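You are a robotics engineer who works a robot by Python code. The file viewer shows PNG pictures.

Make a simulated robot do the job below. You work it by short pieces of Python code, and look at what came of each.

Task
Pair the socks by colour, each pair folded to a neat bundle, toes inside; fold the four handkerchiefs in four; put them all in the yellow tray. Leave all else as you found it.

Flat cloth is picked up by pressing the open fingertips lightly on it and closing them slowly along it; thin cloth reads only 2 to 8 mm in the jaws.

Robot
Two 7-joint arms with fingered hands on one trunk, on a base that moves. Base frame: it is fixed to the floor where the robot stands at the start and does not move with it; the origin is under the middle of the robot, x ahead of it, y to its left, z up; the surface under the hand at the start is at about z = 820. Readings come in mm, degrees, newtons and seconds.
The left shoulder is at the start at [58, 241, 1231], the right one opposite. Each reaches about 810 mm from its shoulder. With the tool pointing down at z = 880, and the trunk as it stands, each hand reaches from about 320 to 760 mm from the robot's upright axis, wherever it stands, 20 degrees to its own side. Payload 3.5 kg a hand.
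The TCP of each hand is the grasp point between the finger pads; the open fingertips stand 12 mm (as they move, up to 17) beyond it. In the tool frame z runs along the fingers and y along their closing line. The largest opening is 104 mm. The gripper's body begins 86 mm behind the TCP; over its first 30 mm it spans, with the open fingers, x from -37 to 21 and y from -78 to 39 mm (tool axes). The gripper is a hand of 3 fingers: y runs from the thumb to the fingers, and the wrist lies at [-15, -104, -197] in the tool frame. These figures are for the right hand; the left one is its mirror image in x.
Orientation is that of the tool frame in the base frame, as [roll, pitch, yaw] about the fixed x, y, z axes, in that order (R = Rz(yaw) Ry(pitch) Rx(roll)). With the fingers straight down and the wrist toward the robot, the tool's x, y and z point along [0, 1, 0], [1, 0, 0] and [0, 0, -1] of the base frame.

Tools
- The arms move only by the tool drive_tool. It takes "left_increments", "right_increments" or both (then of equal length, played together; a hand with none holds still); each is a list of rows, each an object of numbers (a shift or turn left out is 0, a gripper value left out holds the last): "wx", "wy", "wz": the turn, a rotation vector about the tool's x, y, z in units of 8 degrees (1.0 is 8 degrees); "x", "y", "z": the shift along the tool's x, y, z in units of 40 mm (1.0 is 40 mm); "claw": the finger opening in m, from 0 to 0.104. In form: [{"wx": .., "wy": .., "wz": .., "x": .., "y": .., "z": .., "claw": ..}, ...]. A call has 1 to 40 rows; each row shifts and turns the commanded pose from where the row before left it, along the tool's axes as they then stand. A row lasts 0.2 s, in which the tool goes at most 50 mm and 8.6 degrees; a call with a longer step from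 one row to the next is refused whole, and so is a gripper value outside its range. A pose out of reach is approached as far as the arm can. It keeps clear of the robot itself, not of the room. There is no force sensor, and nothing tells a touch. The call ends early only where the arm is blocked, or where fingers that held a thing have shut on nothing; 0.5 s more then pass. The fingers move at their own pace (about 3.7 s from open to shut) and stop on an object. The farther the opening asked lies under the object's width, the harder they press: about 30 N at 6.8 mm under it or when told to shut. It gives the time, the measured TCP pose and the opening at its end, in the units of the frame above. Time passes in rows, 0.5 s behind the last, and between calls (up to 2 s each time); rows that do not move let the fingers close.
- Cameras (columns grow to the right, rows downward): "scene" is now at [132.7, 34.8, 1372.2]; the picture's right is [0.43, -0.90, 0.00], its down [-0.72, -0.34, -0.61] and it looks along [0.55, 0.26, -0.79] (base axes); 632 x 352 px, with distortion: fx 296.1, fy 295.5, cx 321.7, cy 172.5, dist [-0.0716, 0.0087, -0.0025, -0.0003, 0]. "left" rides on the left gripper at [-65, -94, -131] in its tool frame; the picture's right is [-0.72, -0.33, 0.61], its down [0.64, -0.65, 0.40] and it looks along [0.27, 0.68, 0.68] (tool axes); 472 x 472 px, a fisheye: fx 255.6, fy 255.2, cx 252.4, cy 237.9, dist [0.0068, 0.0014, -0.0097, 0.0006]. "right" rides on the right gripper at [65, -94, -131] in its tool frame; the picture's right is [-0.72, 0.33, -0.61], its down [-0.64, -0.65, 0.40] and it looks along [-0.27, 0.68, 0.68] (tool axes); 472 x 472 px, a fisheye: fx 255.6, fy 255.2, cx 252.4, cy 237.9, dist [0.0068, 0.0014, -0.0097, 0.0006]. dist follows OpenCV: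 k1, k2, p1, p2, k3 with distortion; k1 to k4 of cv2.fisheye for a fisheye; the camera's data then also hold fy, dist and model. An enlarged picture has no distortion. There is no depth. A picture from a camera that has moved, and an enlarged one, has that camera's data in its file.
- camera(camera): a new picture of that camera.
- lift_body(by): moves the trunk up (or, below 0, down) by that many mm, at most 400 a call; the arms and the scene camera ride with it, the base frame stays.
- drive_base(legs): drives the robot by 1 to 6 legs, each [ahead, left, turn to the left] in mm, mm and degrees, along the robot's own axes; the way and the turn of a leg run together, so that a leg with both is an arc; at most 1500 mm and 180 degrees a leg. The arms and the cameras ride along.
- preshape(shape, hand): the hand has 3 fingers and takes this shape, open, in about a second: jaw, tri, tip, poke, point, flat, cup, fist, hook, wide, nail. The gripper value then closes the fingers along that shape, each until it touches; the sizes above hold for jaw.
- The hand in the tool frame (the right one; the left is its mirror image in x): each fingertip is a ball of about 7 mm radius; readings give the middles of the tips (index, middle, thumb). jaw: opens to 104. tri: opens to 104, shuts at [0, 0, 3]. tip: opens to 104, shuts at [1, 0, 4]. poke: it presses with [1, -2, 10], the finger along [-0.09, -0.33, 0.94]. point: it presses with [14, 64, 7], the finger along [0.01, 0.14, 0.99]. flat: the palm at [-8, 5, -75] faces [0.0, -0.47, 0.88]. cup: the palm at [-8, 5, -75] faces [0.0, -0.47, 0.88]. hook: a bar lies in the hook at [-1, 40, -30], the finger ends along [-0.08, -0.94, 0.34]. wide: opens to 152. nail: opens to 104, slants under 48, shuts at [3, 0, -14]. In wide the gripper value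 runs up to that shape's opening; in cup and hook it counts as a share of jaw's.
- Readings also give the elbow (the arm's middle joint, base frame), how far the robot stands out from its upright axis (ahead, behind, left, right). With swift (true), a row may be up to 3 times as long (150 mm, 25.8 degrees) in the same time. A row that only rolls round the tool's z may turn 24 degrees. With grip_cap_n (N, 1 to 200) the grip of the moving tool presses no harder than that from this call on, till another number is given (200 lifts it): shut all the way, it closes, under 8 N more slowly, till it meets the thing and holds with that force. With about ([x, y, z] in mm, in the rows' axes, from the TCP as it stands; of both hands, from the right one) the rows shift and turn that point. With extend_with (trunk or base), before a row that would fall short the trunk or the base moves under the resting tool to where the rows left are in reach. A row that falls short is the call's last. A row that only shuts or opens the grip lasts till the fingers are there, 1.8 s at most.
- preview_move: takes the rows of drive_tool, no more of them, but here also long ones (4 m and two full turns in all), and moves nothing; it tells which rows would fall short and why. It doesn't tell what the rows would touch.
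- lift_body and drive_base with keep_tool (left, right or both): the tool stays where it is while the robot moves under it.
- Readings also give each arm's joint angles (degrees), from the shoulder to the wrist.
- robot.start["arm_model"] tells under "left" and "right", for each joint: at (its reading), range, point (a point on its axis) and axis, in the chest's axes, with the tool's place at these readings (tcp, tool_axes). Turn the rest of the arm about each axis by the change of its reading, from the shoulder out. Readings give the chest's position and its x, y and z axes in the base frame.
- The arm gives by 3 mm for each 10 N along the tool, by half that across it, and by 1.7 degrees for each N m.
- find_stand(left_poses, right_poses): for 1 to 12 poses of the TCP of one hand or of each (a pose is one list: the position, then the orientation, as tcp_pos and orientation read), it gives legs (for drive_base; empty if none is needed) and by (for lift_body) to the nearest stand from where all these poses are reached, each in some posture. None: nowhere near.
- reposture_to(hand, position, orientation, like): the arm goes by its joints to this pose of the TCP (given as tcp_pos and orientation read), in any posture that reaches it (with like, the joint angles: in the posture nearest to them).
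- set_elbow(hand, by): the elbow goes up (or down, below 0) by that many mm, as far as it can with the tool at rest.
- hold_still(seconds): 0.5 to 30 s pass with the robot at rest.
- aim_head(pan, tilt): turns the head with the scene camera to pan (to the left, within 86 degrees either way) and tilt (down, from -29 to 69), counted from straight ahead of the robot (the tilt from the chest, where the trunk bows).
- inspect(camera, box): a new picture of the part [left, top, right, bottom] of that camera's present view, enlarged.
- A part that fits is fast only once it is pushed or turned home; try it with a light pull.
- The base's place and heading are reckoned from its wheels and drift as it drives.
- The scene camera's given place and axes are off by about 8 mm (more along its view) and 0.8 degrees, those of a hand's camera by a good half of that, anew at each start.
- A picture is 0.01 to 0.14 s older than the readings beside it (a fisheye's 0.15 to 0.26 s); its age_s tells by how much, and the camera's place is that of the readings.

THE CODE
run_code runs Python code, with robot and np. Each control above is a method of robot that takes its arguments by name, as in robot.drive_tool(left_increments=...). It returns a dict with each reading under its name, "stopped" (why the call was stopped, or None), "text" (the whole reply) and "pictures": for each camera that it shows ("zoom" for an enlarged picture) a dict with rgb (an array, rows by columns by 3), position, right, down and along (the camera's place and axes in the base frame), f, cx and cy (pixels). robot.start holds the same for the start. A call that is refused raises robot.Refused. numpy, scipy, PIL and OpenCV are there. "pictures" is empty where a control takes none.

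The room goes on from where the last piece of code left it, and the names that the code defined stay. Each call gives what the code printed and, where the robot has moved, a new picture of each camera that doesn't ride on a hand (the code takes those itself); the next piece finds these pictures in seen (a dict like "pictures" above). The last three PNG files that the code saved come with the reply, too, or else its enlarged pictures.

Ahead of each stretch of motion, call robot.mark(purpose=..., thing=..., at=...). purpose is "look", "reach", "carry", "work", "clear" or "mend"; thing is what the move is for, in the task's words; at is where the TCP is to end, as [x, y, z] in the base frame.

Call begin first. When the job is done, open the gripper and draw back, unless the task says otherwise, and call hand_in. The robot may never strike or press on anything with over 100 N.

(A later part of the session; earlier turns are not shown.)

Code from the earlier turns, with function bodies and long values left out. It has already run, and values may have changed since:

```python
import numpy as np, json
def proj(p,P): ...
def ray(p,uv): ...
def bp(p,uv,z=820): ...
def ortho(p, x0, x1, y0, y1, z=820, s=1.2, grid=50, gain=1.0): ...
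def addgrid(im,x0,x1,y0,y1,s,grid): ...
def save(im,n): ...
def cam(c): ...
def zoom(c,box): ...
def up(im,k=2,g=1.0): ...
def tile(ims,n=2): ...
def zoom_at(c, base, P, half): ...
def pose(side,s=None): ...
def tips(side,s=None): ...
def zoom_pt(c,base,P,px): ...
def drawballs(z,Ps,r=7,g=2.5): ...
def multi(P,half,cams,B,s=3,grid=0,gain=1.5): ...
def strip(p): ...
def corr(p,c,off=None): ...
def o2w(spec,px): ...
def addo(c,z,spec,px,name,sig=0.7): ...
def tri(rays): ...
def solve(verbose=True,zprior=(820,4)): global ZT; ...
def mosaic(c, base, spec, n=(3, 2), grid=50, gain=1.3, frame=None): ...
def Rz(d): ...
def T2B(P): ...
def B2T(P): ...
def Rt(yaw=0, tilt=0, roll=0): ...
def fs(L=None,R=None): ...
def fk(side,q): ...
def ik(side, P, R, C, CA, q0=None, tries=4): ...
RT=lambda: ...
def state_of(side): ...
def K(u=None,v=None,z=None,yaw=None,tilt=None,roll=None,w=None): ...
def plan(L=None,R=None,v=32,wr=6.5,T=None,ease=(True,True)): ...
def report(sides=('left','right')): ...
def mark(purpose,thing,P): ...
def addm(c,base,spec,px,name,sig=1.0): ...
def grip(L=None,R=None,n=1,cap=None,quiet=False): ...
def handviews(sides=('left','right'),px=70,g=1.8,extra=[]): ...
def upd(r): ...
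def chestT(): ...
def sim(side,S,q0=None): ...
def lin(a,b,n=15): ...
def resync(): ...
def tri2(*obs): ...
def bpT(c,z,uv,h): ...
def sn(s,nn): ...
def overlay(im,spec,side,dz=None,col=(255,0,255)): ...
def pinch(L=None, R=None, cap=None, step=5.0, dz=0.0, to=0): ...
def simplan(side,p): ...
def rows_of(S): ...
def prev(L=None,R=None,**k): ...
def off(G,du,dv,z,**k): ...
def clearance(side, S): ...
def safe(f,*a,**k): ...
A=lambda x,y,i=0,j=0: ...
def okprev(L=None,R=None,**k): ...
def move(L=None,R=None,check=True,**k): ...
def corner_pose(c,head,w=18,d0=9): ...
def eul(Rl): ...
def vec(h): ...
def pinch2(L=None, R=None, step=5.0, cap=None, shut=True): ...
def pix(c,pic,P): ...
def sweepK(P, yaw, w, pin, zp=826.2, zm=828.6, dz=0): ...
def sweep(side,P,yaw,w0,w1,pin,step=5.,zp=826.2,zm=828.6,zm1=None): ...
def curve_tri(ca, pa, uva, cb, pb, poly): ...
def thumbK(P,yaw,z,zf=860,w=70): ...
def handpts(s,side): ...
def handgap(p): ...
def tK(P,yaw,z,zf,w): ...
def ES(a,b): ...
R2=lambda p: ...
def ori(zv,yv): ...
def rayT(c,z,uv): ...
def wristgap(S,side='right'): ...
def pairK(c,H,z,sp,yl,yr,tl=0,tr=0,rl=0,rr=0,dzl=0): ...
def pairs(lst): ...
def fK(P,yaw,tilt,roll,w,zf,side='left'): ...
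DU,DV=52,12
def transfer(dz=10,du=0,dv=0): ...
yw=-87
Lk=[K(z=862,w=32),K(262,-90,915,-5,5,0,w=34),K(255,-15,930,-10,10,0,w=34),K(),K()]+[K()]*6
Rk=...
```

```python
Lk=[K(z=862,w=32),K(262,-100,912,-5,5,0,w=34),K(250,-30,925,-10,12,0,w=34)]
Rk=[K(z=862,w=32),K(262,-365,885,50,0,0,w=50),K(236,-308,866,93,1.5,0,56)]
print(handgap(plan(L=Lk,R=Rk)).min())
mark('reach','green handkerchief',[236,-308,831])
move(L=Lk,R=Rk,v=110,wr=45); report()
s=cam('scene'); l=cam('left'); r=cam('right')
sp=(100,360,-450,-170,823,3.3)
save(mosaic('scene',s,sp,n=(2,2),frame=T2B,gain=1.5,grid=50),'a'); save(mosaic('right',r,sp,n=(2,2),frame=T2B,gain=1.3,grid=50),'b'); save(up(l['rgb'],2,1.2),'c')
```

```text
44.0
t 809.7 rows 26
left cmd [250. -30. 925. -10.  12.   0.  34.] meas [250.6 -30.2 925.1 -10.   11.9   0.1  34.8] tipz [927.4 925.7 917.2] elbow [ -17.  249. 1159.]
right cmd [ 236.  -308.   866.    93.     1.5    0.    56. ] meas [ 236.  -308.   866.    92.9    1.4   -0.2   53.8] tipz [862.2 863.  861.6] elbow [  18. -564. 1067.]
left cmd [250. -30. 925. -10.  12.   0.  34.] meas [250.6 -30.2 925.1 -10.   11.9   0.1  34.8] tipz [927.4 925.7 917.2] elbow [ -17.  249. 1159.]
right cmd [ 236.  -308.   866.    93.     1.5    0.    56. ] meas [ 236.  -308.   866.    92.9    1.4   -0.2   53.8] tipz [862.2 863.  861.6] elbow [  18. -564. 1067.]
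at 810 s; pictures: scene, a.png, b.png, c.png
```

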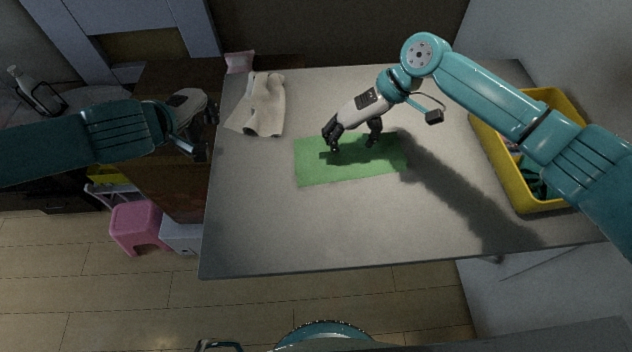

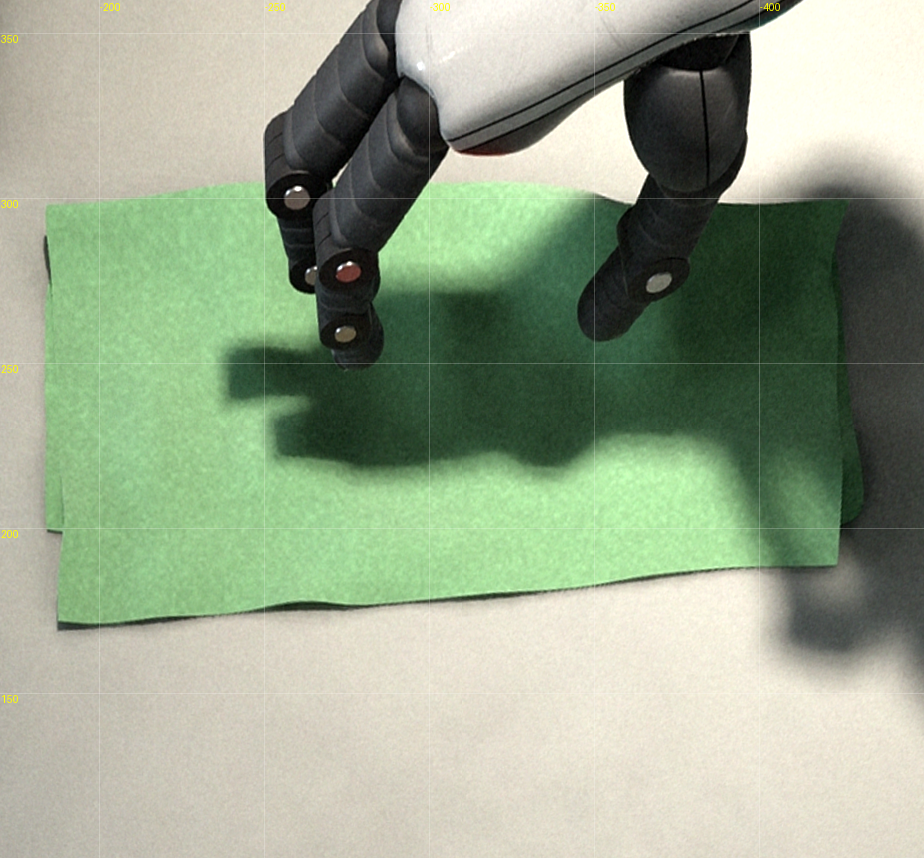

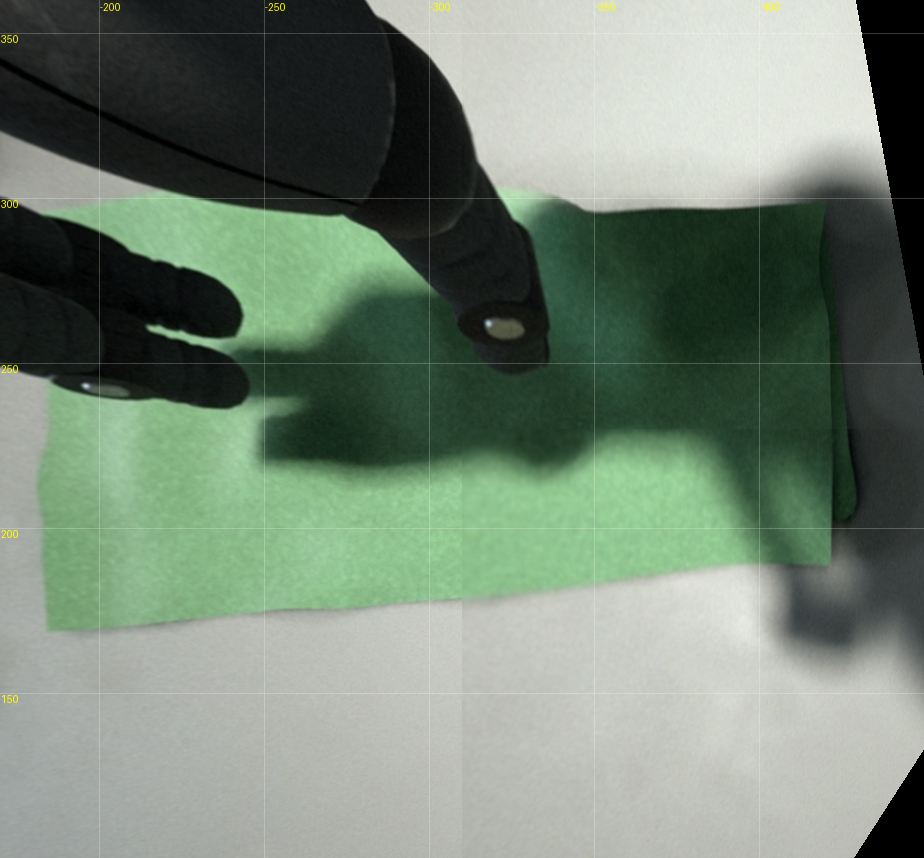

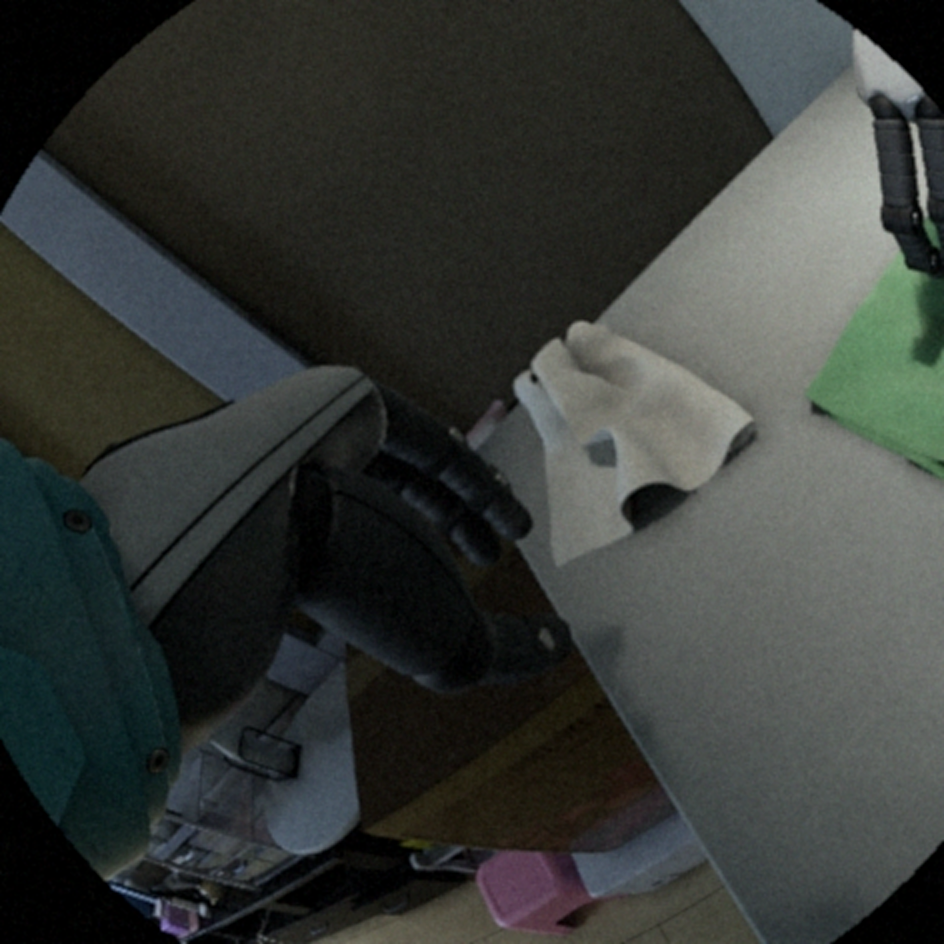

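```python
move(R=[K(240,-297,842,92,1.5,0),K(240,-297,830.6,92,1.5,0)],v=50); report()
mark('work','green handkerchief',[240,-297,831])
pinch(R=0,cap=14,step=4); report()
s=cam('scene'); r=cam('right')
save(mosaic('scene',s,sp,n=(2,2),frame=T2B,gain=1.5,grid=50),'a'); save(up(r['rgb'],2,1.2),'b')
```

```text
t 810.7 rows 3
right cmd [ 240.  -297.   830.6   92.     1.5    0.    56. ] meas [ 239.7 -296.5  832.8   92.1    1.2   -0.1   54.2] tipz [828.9 829.6 830.2] elbow [  18. -545. 1057.]
left cmd [250. -30. 925. -10.  12.   0.  34.] meas [250.2 -30.4 925.3 -10.   11.9   0.1  34.8] tipz [927.6 925.9 917.4] elbow [ -17.  249. 1159.]
right cmd [ 240.  -297.   830.6   92.     1.5    0.    56. ] meas [ 239.7 -296.5  832.8   92.1    1.2   -0.1   54.2] tipz [828.9 829.6 830.2] elbow [  18. -545. 1057.]
t 816.6
right cmd [ 240.  -297.   830.6   92.     1.5    0.     0. ] meas [ 239.6 -296.7  832.2   92.1    1.6    0.     7.2] tipz [828.9 830.4 832.5] elbow [  18. -546. 1056.]
left cmd [250. -30. 925. -10.  12.   0.  34.] meas [250.2 -30.4 925.2 -10.   11.9   0.1  34.8] tipz [927.5 925.8 917.3] elbow [ -17.  249. 1159.]
right cmd [ 240.  -297.   830.6   92.     1.5    0.     0. ] meas [ 239.6 -296.7  832.2   92.1    1.6    0.     7.2] tipz [828.9 830.4 832.5] elbow [  18. -546. 1056.]
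at 817 s; pictures: scene, a.png, b.png
```

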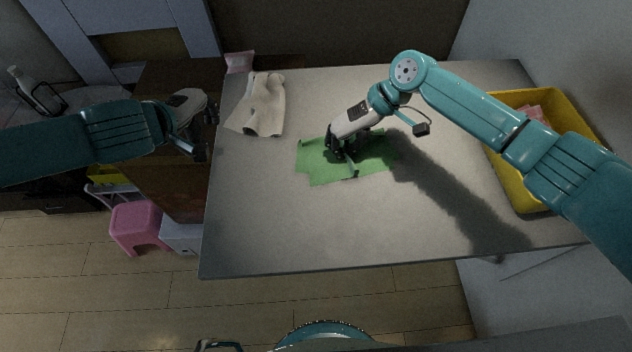

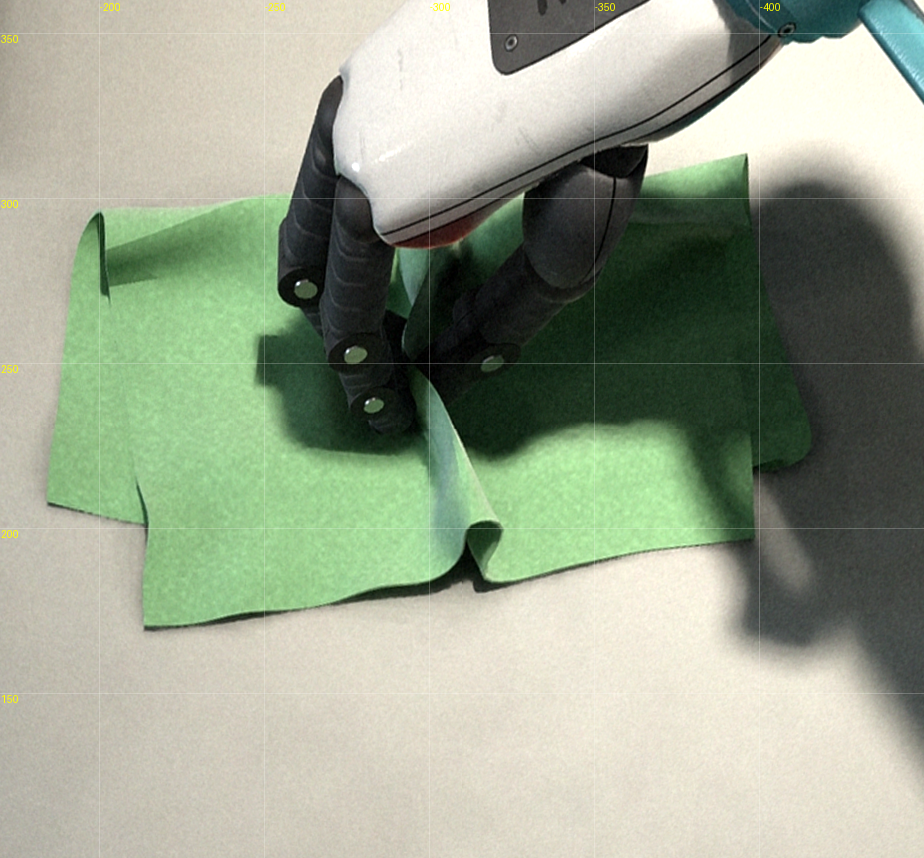

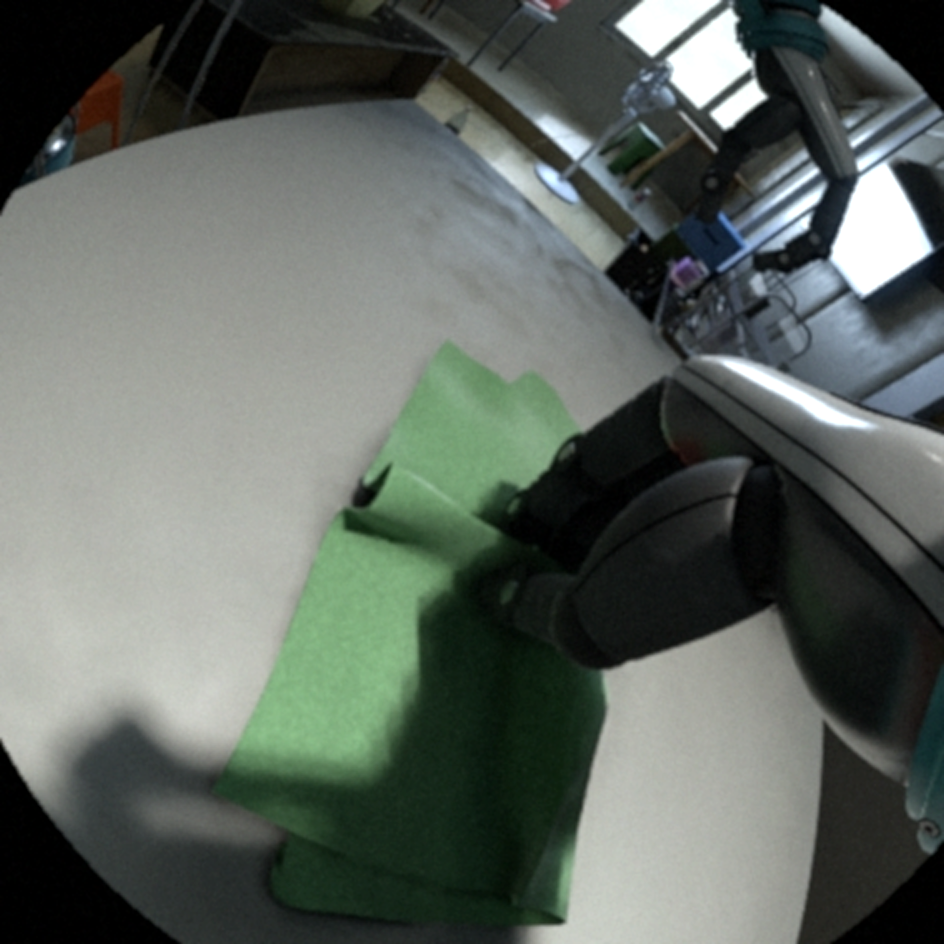

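```python
move(R=[K(240,-298,876)],v=35); report()
s=cam('scene'); r=cam('right'); l=cam('left')
za=zoom_at('scene',s,T2B([230,-300,840]),50); save(up(za['rgb'],2,1.6),'a'); save(up(r['rgb'],2,1.4),'b')
```

```text
t 818.2 rows 3
right cmd [ 240.  -298.   876.    92.     1.5    0.     0. ] meas [ 239.5 -298.2  876.    92.1    1.4   -0.1    4.8] tipz [872.6 872.9 875.7] elbow [  24. -560. 1073.]
left cmd [250. -30. 925. -10.  12.   0.  34.] meas [250.4 -30.3 925.3 -10.   11.9   0.1  34.8] tipz [927.6 925.9 917.4] elbow [ -17.  249. 1159.]
right cmd [ 240.  -298.   876.    92.     1.5    0.     0. ] meas [ 239.5 -298.2  876.    92.1    1.4   -0.1    4.8] tipz [872.6 872.9 875.7] elbow [  24. -560. 1073.]
at 818 s; pictures: scene, a.png, b.png
```

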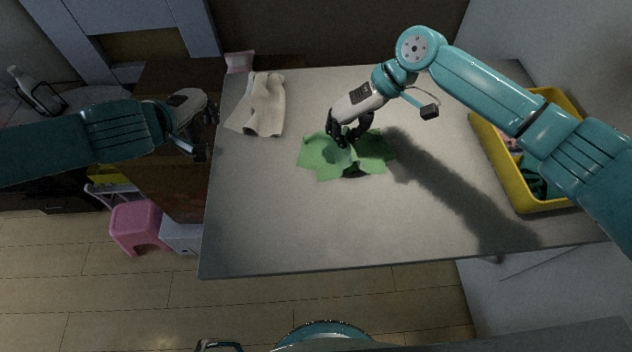

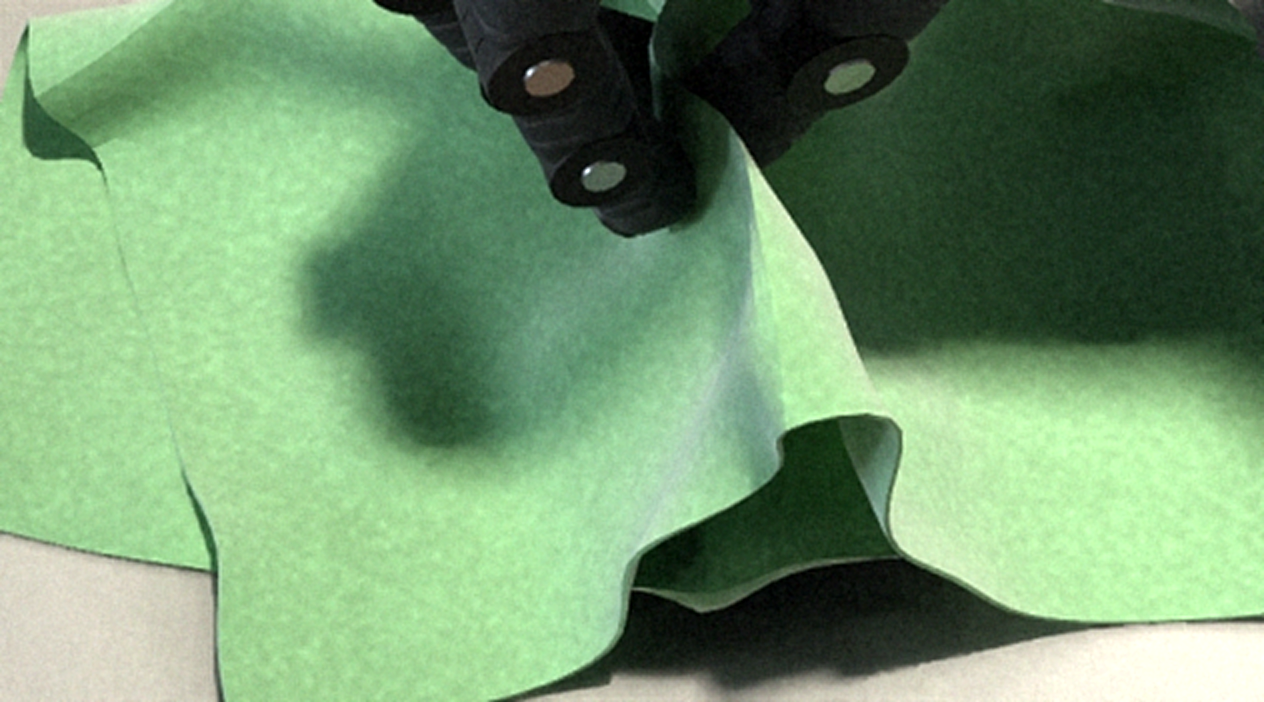

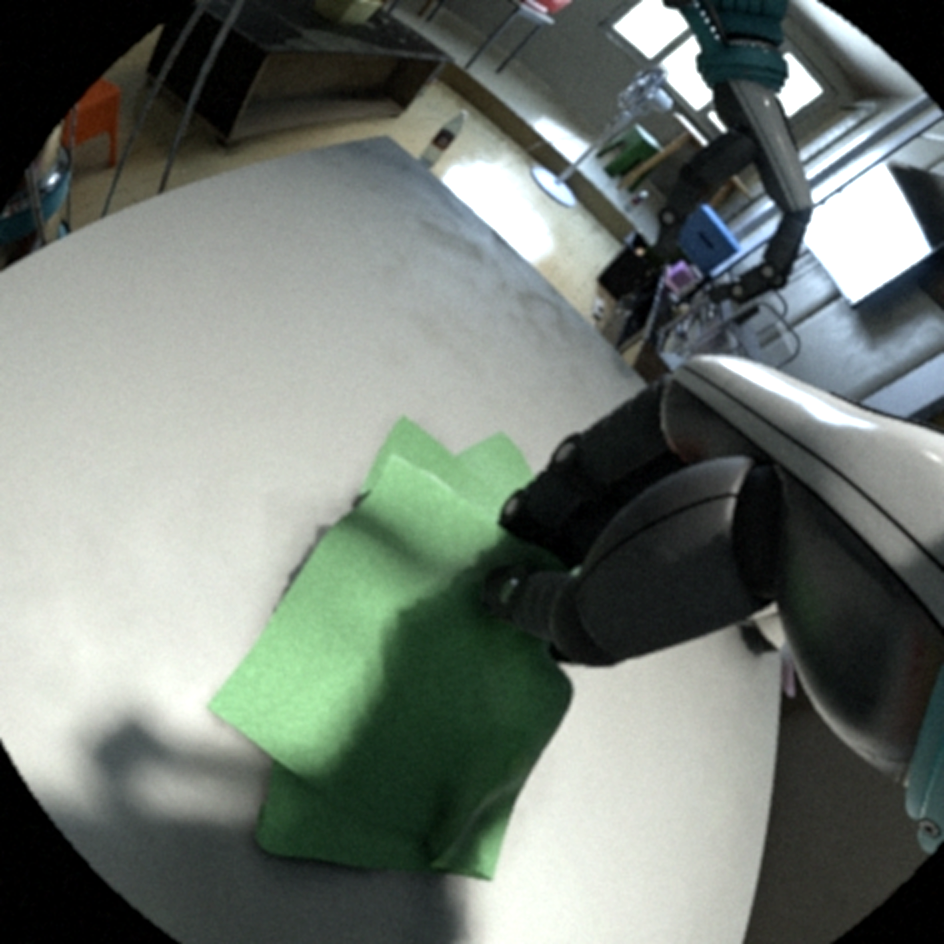

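```python
mark('mend','green handkerchief',[258,-297,831])
move(R=[K(240,-297,830.8)],v=35)
pinch2(R=(0,60),step=5); report()
s=cam('scene'); r=cam('right')
save(mosaic('scene',s,sp,n=(2,2),frame=T2B,gain=1.5,grid=50),'a'); save(up(r['rgb'],2,1.4),'b')
```

```text
t 819.2 rows 3
right cmd [ 240.  -297.   830.8   92.     1.5    0.     0. ] meas [ 239.7 -296.6  832.5   92.1    1.6   -0.1    4.8] tipz [829.2 829.4 831.5] elbow [  19. -547. 1058.]
t 822.8
right cmd [ 240.  -297.   830.8   92.     1.5    0.    60. ] meas [ 239.9 -296.3  833.3   92.1    1.2   -0.1   64.6] tipz [829.7 830.  829.7] elbow [  20. -547. 1058.]
left cmd [250. -30. 925. -10.  12.   0.  34.] meas [250.  -30.3 925.4 -10.   11.9   0.1  34.8] tipz [927.7 926.  917.5] elbow [ -17.  249. 1159.]
right cmd [ 240.  -297.   830.8   92.     1.5    0.    60. ] meas [ 239.9 -296.3  833.3   92.1    1.2   -0.1   64.6] tipz [829.7 830.  829.7] elbow [  20. -547. 1058.]
at 823 s; pictures: scene, a.png, b.png
```

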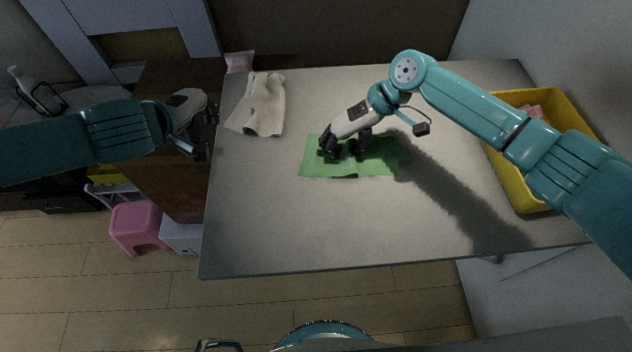

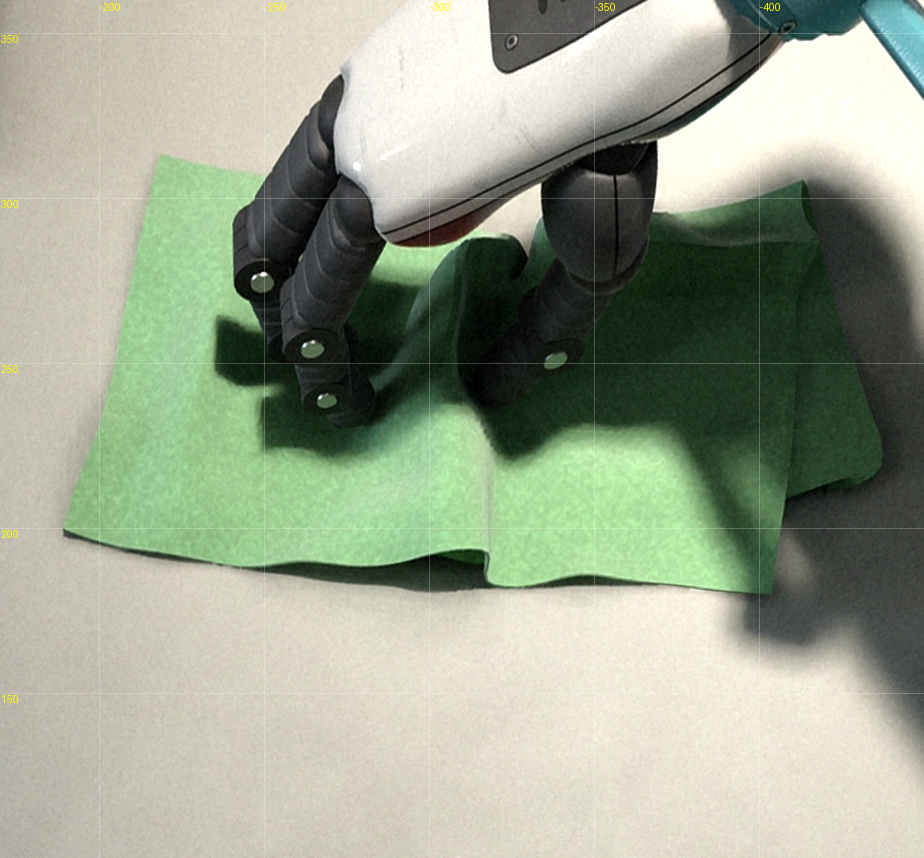

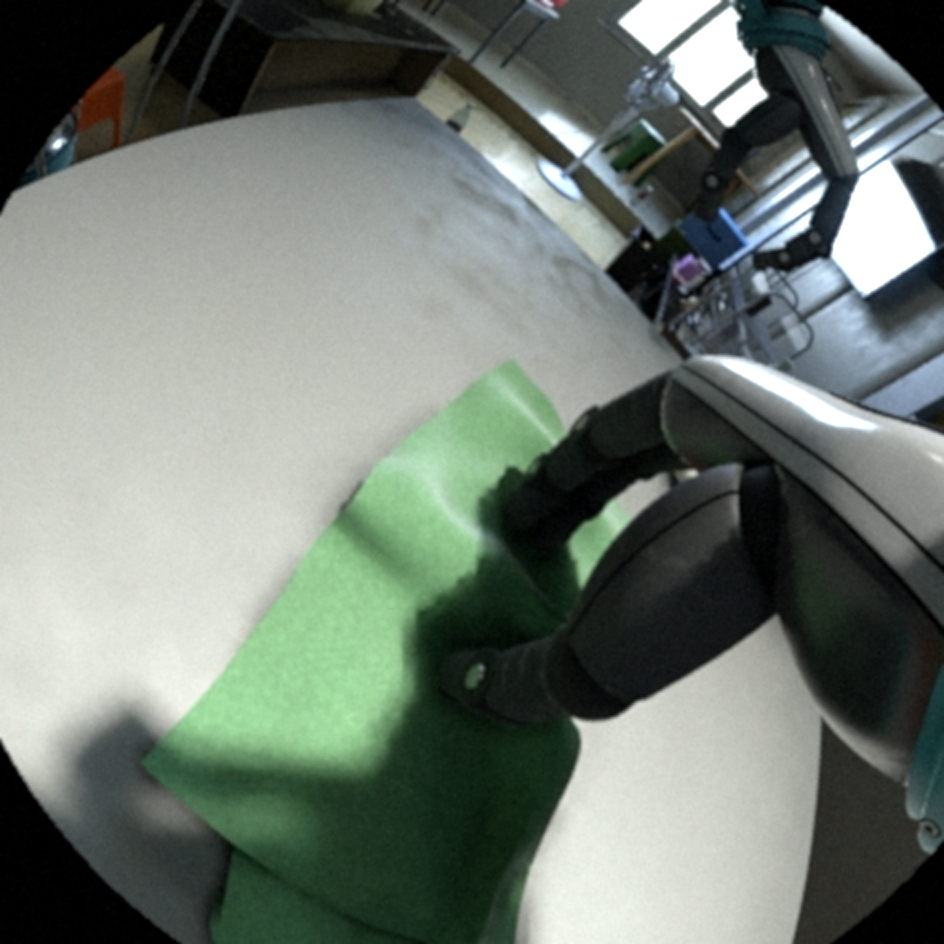

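```python
print(np.round(tips('right'),1))
l=cam('left'); zb=zoom_at('left',l,T2B([250,-260,830]),60); save(up(zb['rgb'],2,1.5),'a')
za=zoom_at('scene',s,T2B([250,-300,835]),45); save(up(za['rgb'],2,2.0),'b')
```

```text
[[583.7 319.  829.7]
 [599.8 324.9 830. ]
 [614.4 245.2 829.7]]
at 823 s; pictures: a.png, b.png
```

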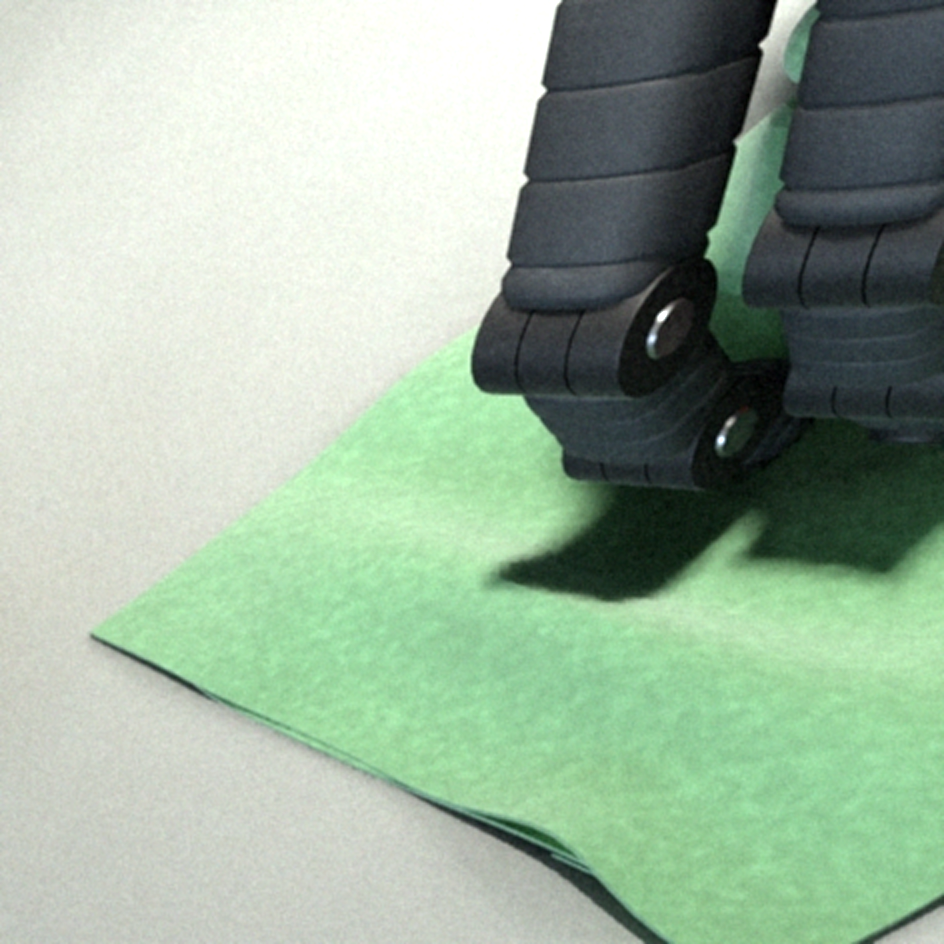

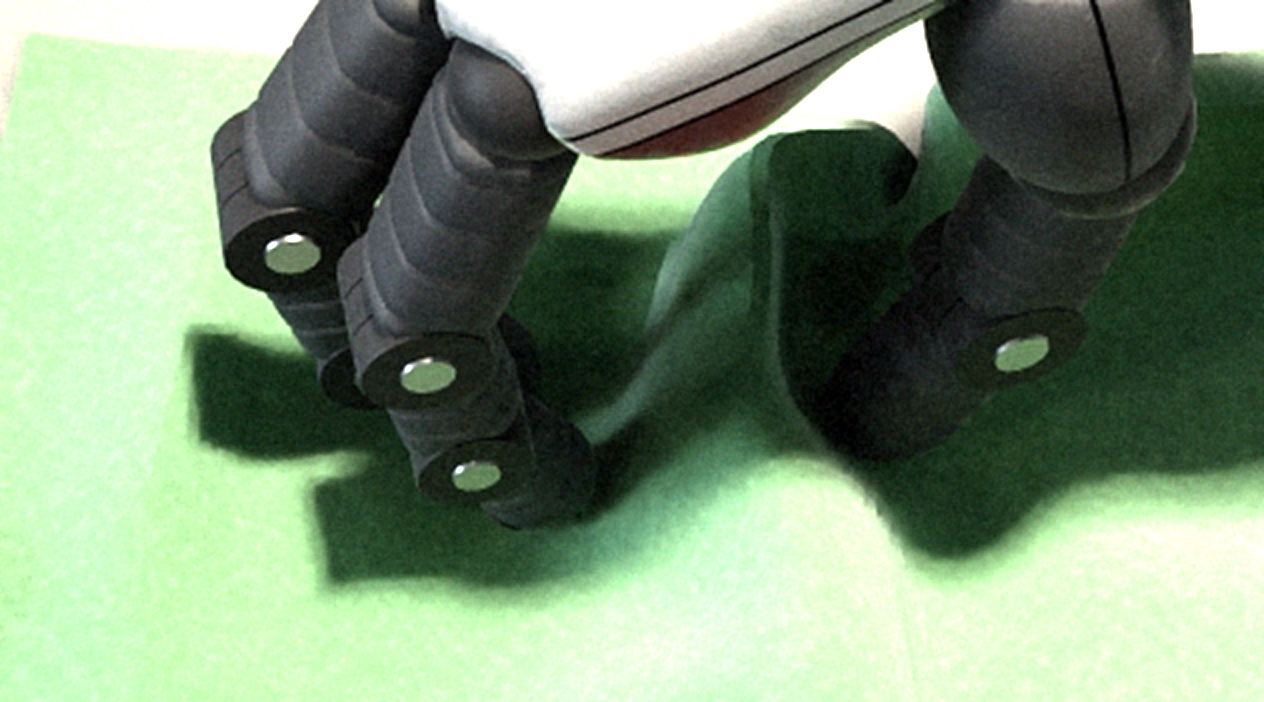

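```python
pinch2(R=(-0.3,96),step=6); report()
s=cam('scene'); r=cam('right')
save(mosaic('scene',s,sp,n=(2,2),frame=T2B,gain=1.7,grid=50),'a'); save(up(r['rgb'],2,1.4),'b')
```

```text
t 825.9
right cmd [ 239.8 -291.6  830.8   92.     1.5    0.    96. ] meas [ 239.8 -291.5  832.1   92.1    1.4   -0.1   95.8] tipz [828.7 829.7 828.7] elbow [  20. -543. 1057.]
left cmd [250. -30. 925. -10.  12.   0.  34.] meas [250.2 -30.4 925.3 -10.   11.9   0.1  34.8] tipz [927.6 925.9 917.4] elbow [ -17.  249. 1159.]
right cmd [ 239.8 -291.6  830.8   92.     1.5    0.    96. ] meas [ 239.8 -291.5  832.1   92.1    1.4   -0.1   95.8] tipz [828.7 829.7 828.7] elbow [  20. -543. 1057.]
at 827 s; pictures: scene, a.png, b.png
```

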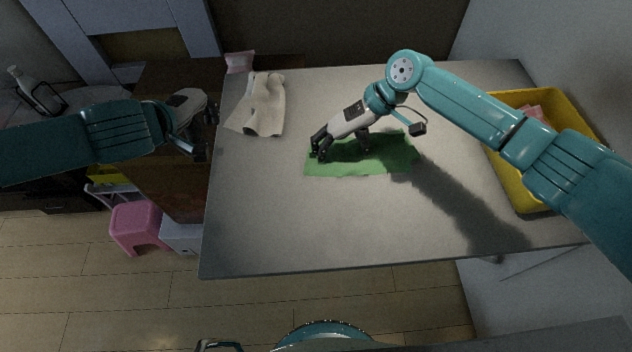

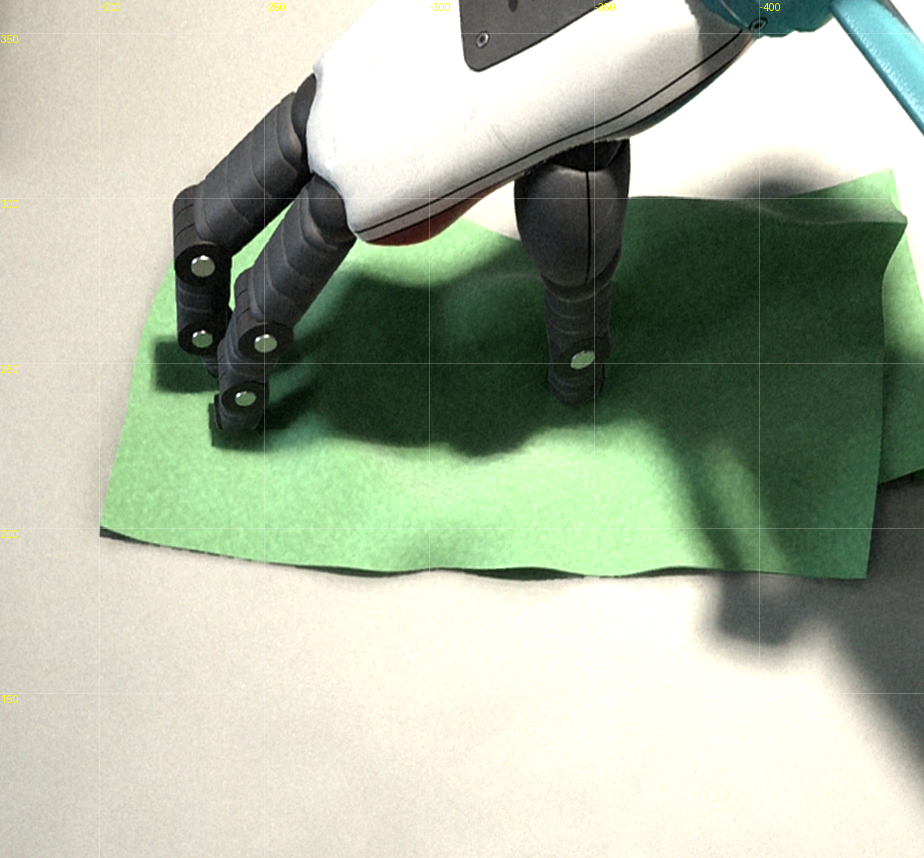

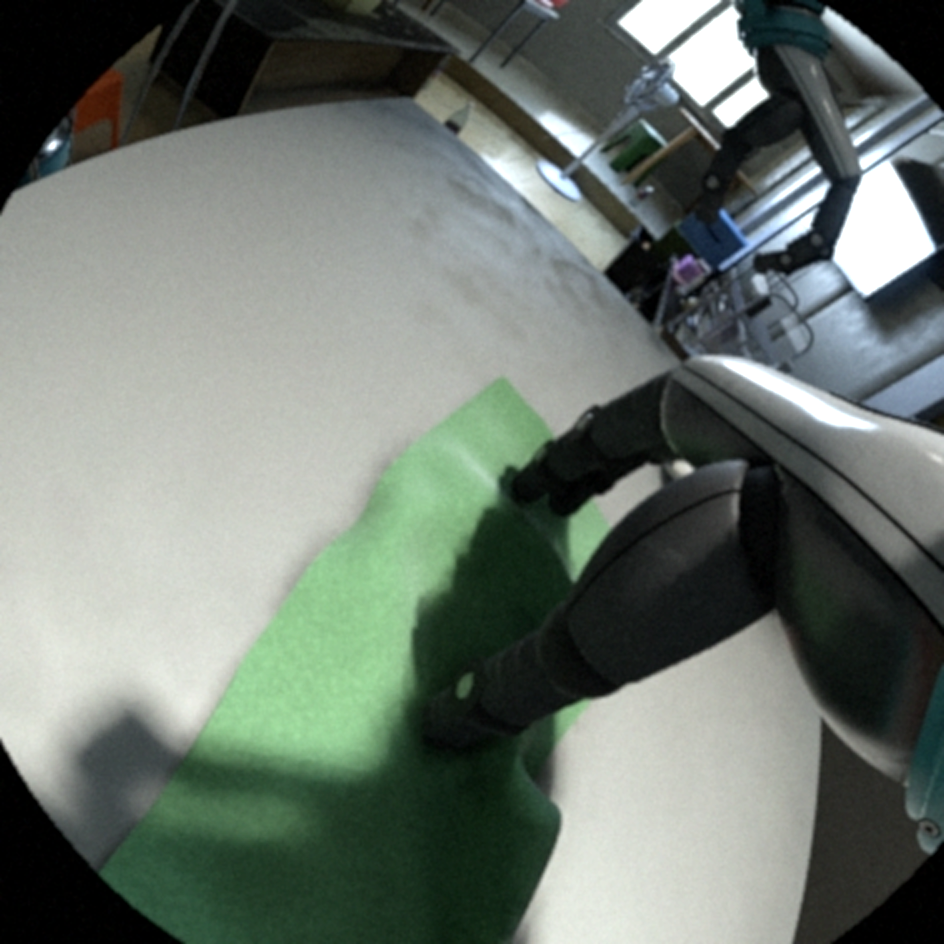

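```python
move(R=[K(262,-312,831.0,93)],v=30); report()
s=cam('scene'); r=cam('right'); l=cam('left')
sp=(130,370,-500,-180,823,2.9)
save(mosaic('scene',s,sp,n=(2,2),frame=T2B,gain=1.7,grid=50),'a'); save(up(r['rgb'],2,1.4),'b')
zb=zoom_at('left',l,T2B([260,-240,825]),45); save(up(zb['rgb'],2,1.3),'c')
```

```text
t 827.9 rows 3
right cmd [ 262.  -312.   831.    93.     1.5    0.    96. ] meas [ 261.2 -311.4  832.7   93.     1.    -0.1   93.6] tipz [828.8 828.6 828.7] elbow [  31. -535. 1067.]
left cmd [250. -30. 925. -10.  12.   0.  34.] meas [250.1 -30.3 925.3 -10.   11.9   0.1  34.8] tipz [927.6 925.9 917.4] elbow [ -17.  249. 1159.]
right cmd [ 262.  -312.   831.    93.     1.5    0.    96. ] meas [ 261.2 -311.4  832.7   93.     1.    -0.1   93.6] tipz [828.8 828.6 828.7] elbow [  31. -535. 1067.]
at 828 s; pictures: scene, a.png, b.png, c.png
```

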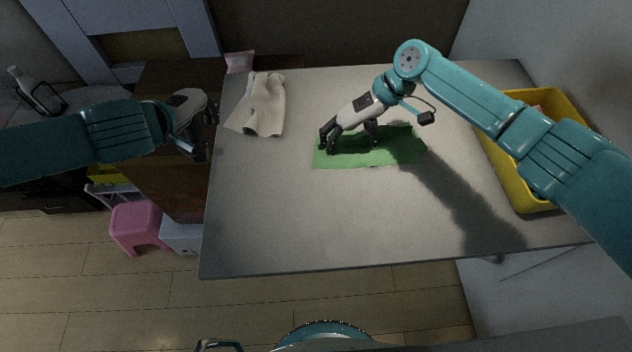

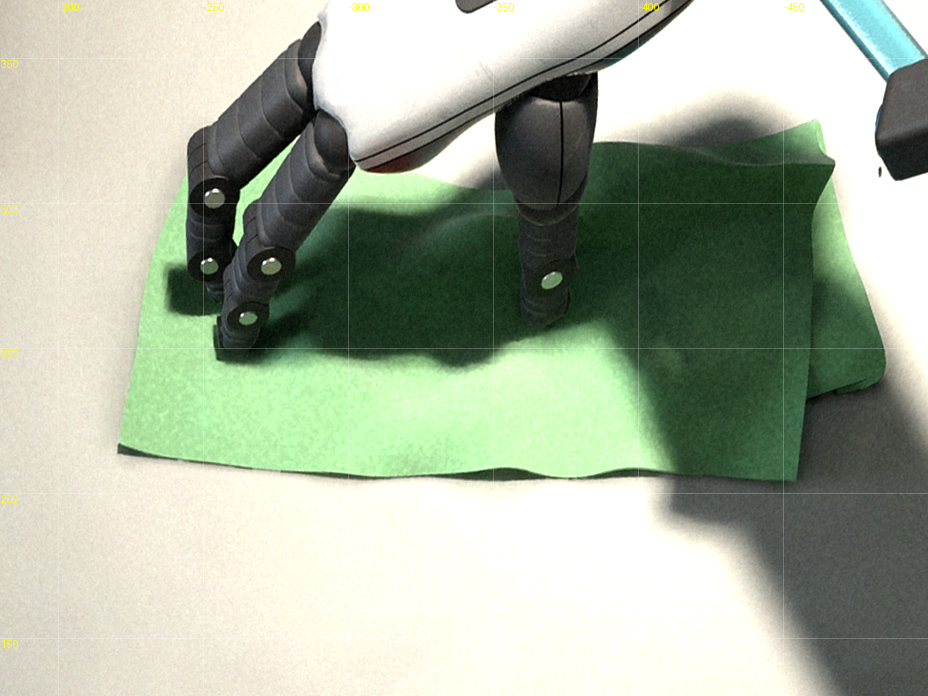

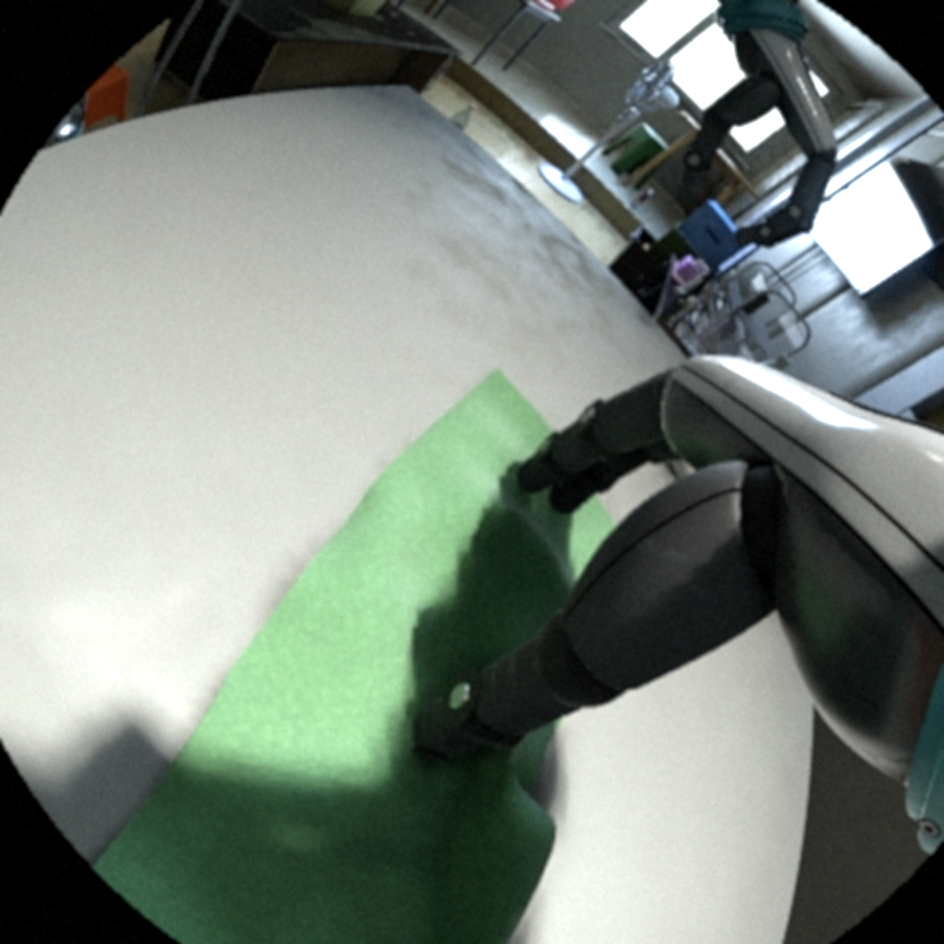

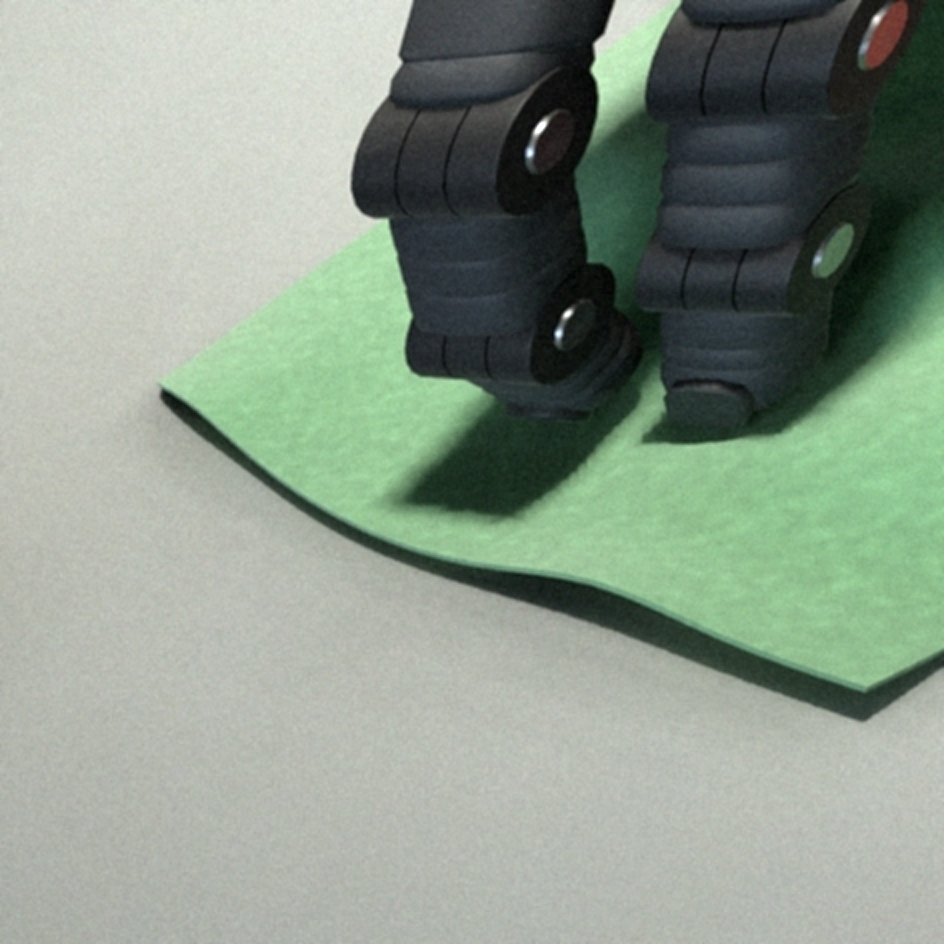

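```python
move(R=[K(205,-275,831.0,94)],v=55)
try:
    move(R=[K(205,-277,850,w=96)],v=60)
except Exception as ex:
    print('stop'); resync()
Lk=[K(255,-110,905,-6,4,0,w=34),K(245,-222,872,-2,0,-3,w=34)]; Rk=[K(222,-335,885,60,0,0,w=70),K(245,-410,872,8,0,3,w=40)]
print(handgap(plan(L=Lk,R=Rk)).min()); prev(L=Lk,R=Rk)
s=cam('scene')
sp=(100,340,-470,-150,823,2.9)
save(mosaic('scene',s,sp,n=(2,2),frame=T2B,gain=1.7,grid=50),'a')
```

```text
t 828.9 rows 3
right cmd [ 205.  -275.   831.    94.     1.5    0.    96. ] meas [ 205.4 -275.6  832.3   94.2    1.3   -0.4   93.6] tipz [828.6 828.6 827.2] elbow [   7. -555. 1047.]
t 829.8 rows 2
right cmd [ 205.  -277.   850.    94.     1.5    0.    96. ] meas [ 204.3 -277.1  849.4   94.1    1.7   -0.2   95.2] tipz [847.6 846.4 844.3] elbow [   9. -562. 1055.]
39.0
15 rows ['every row is in reach']
right max err 0.3 elbow v min -640.0 end [ -61. -637. 1043.] q [ 40.  41. -48. 107.  31. -68.  42.]
at 830 s; pictures: scene, a.png
```

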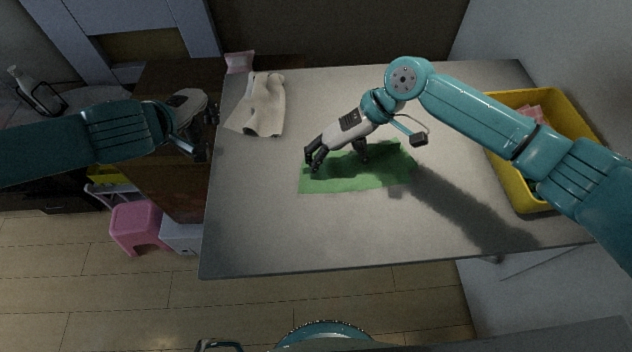

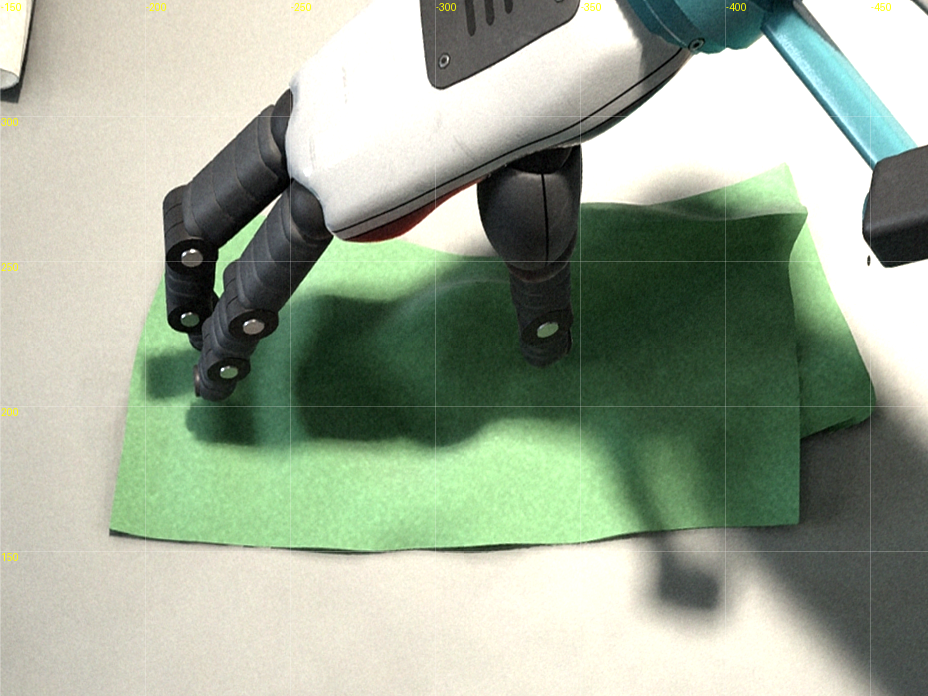

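```python
mark('reach','green handkerchief',[255,-410,835])
Lk=[K(255,-105,905,-6,4,0,w=34),K(243,-208,874,-4,0,-3,w=40)]; Rk=[K(218,-335,885,60,0,0,w=70),K(243,-412,874,8,0,3,w=40)]
move(L=Lk,R=Rk,v=110,wr=45); report()
s=cam('scene'); r=cam('right'); l=cam('left')
save(mosaic('scene',s,sp,n=(2,2),frame=T2B,gain=1.7,grid=50),'a'); save(up(l['rgb'],2,1.3),'b'); save(up(r['rgb'],2,1.3),'c')
```

```text
t 833.0 rows 14
left cmd [ 243. -208.  874.   -4.    0.   -3.   40.] meas [ 244.  -208.5  874.6   -4.1    0.1   -2.9   40.4] tipz [871.1 869.6 870.8] elbow [  62.   88. 1115.]
right cmd [ 243. -412.  874.    8.    0.    3.   40.] meas [ 242.9 -412.1  873.9    7.8   -0.     2.9   39.2] tipz [870.1 869.5 870.3] elbow [ -65. -636. 1039.]
left cmd [ 243. -208.  874.   -4.    0.   -3.   40.] meas [ 244.  -208.5  874.6   -4.1    0.1   -2.9   40.4] tipz [871.1 869.6 870.8] elbow [  62.   88. 1115.]
right cmd [ 243. -412.  874.    8.    0.    3.   40.] meas [ 242.9 -412.1  873.9    7.8   -0.     2.9   39.2] tipz [870.1 869.5 870.3] elbow [ -65. -636. 1039.]
at 833 s; pictures: scene, a.png, b.png, c.png
```

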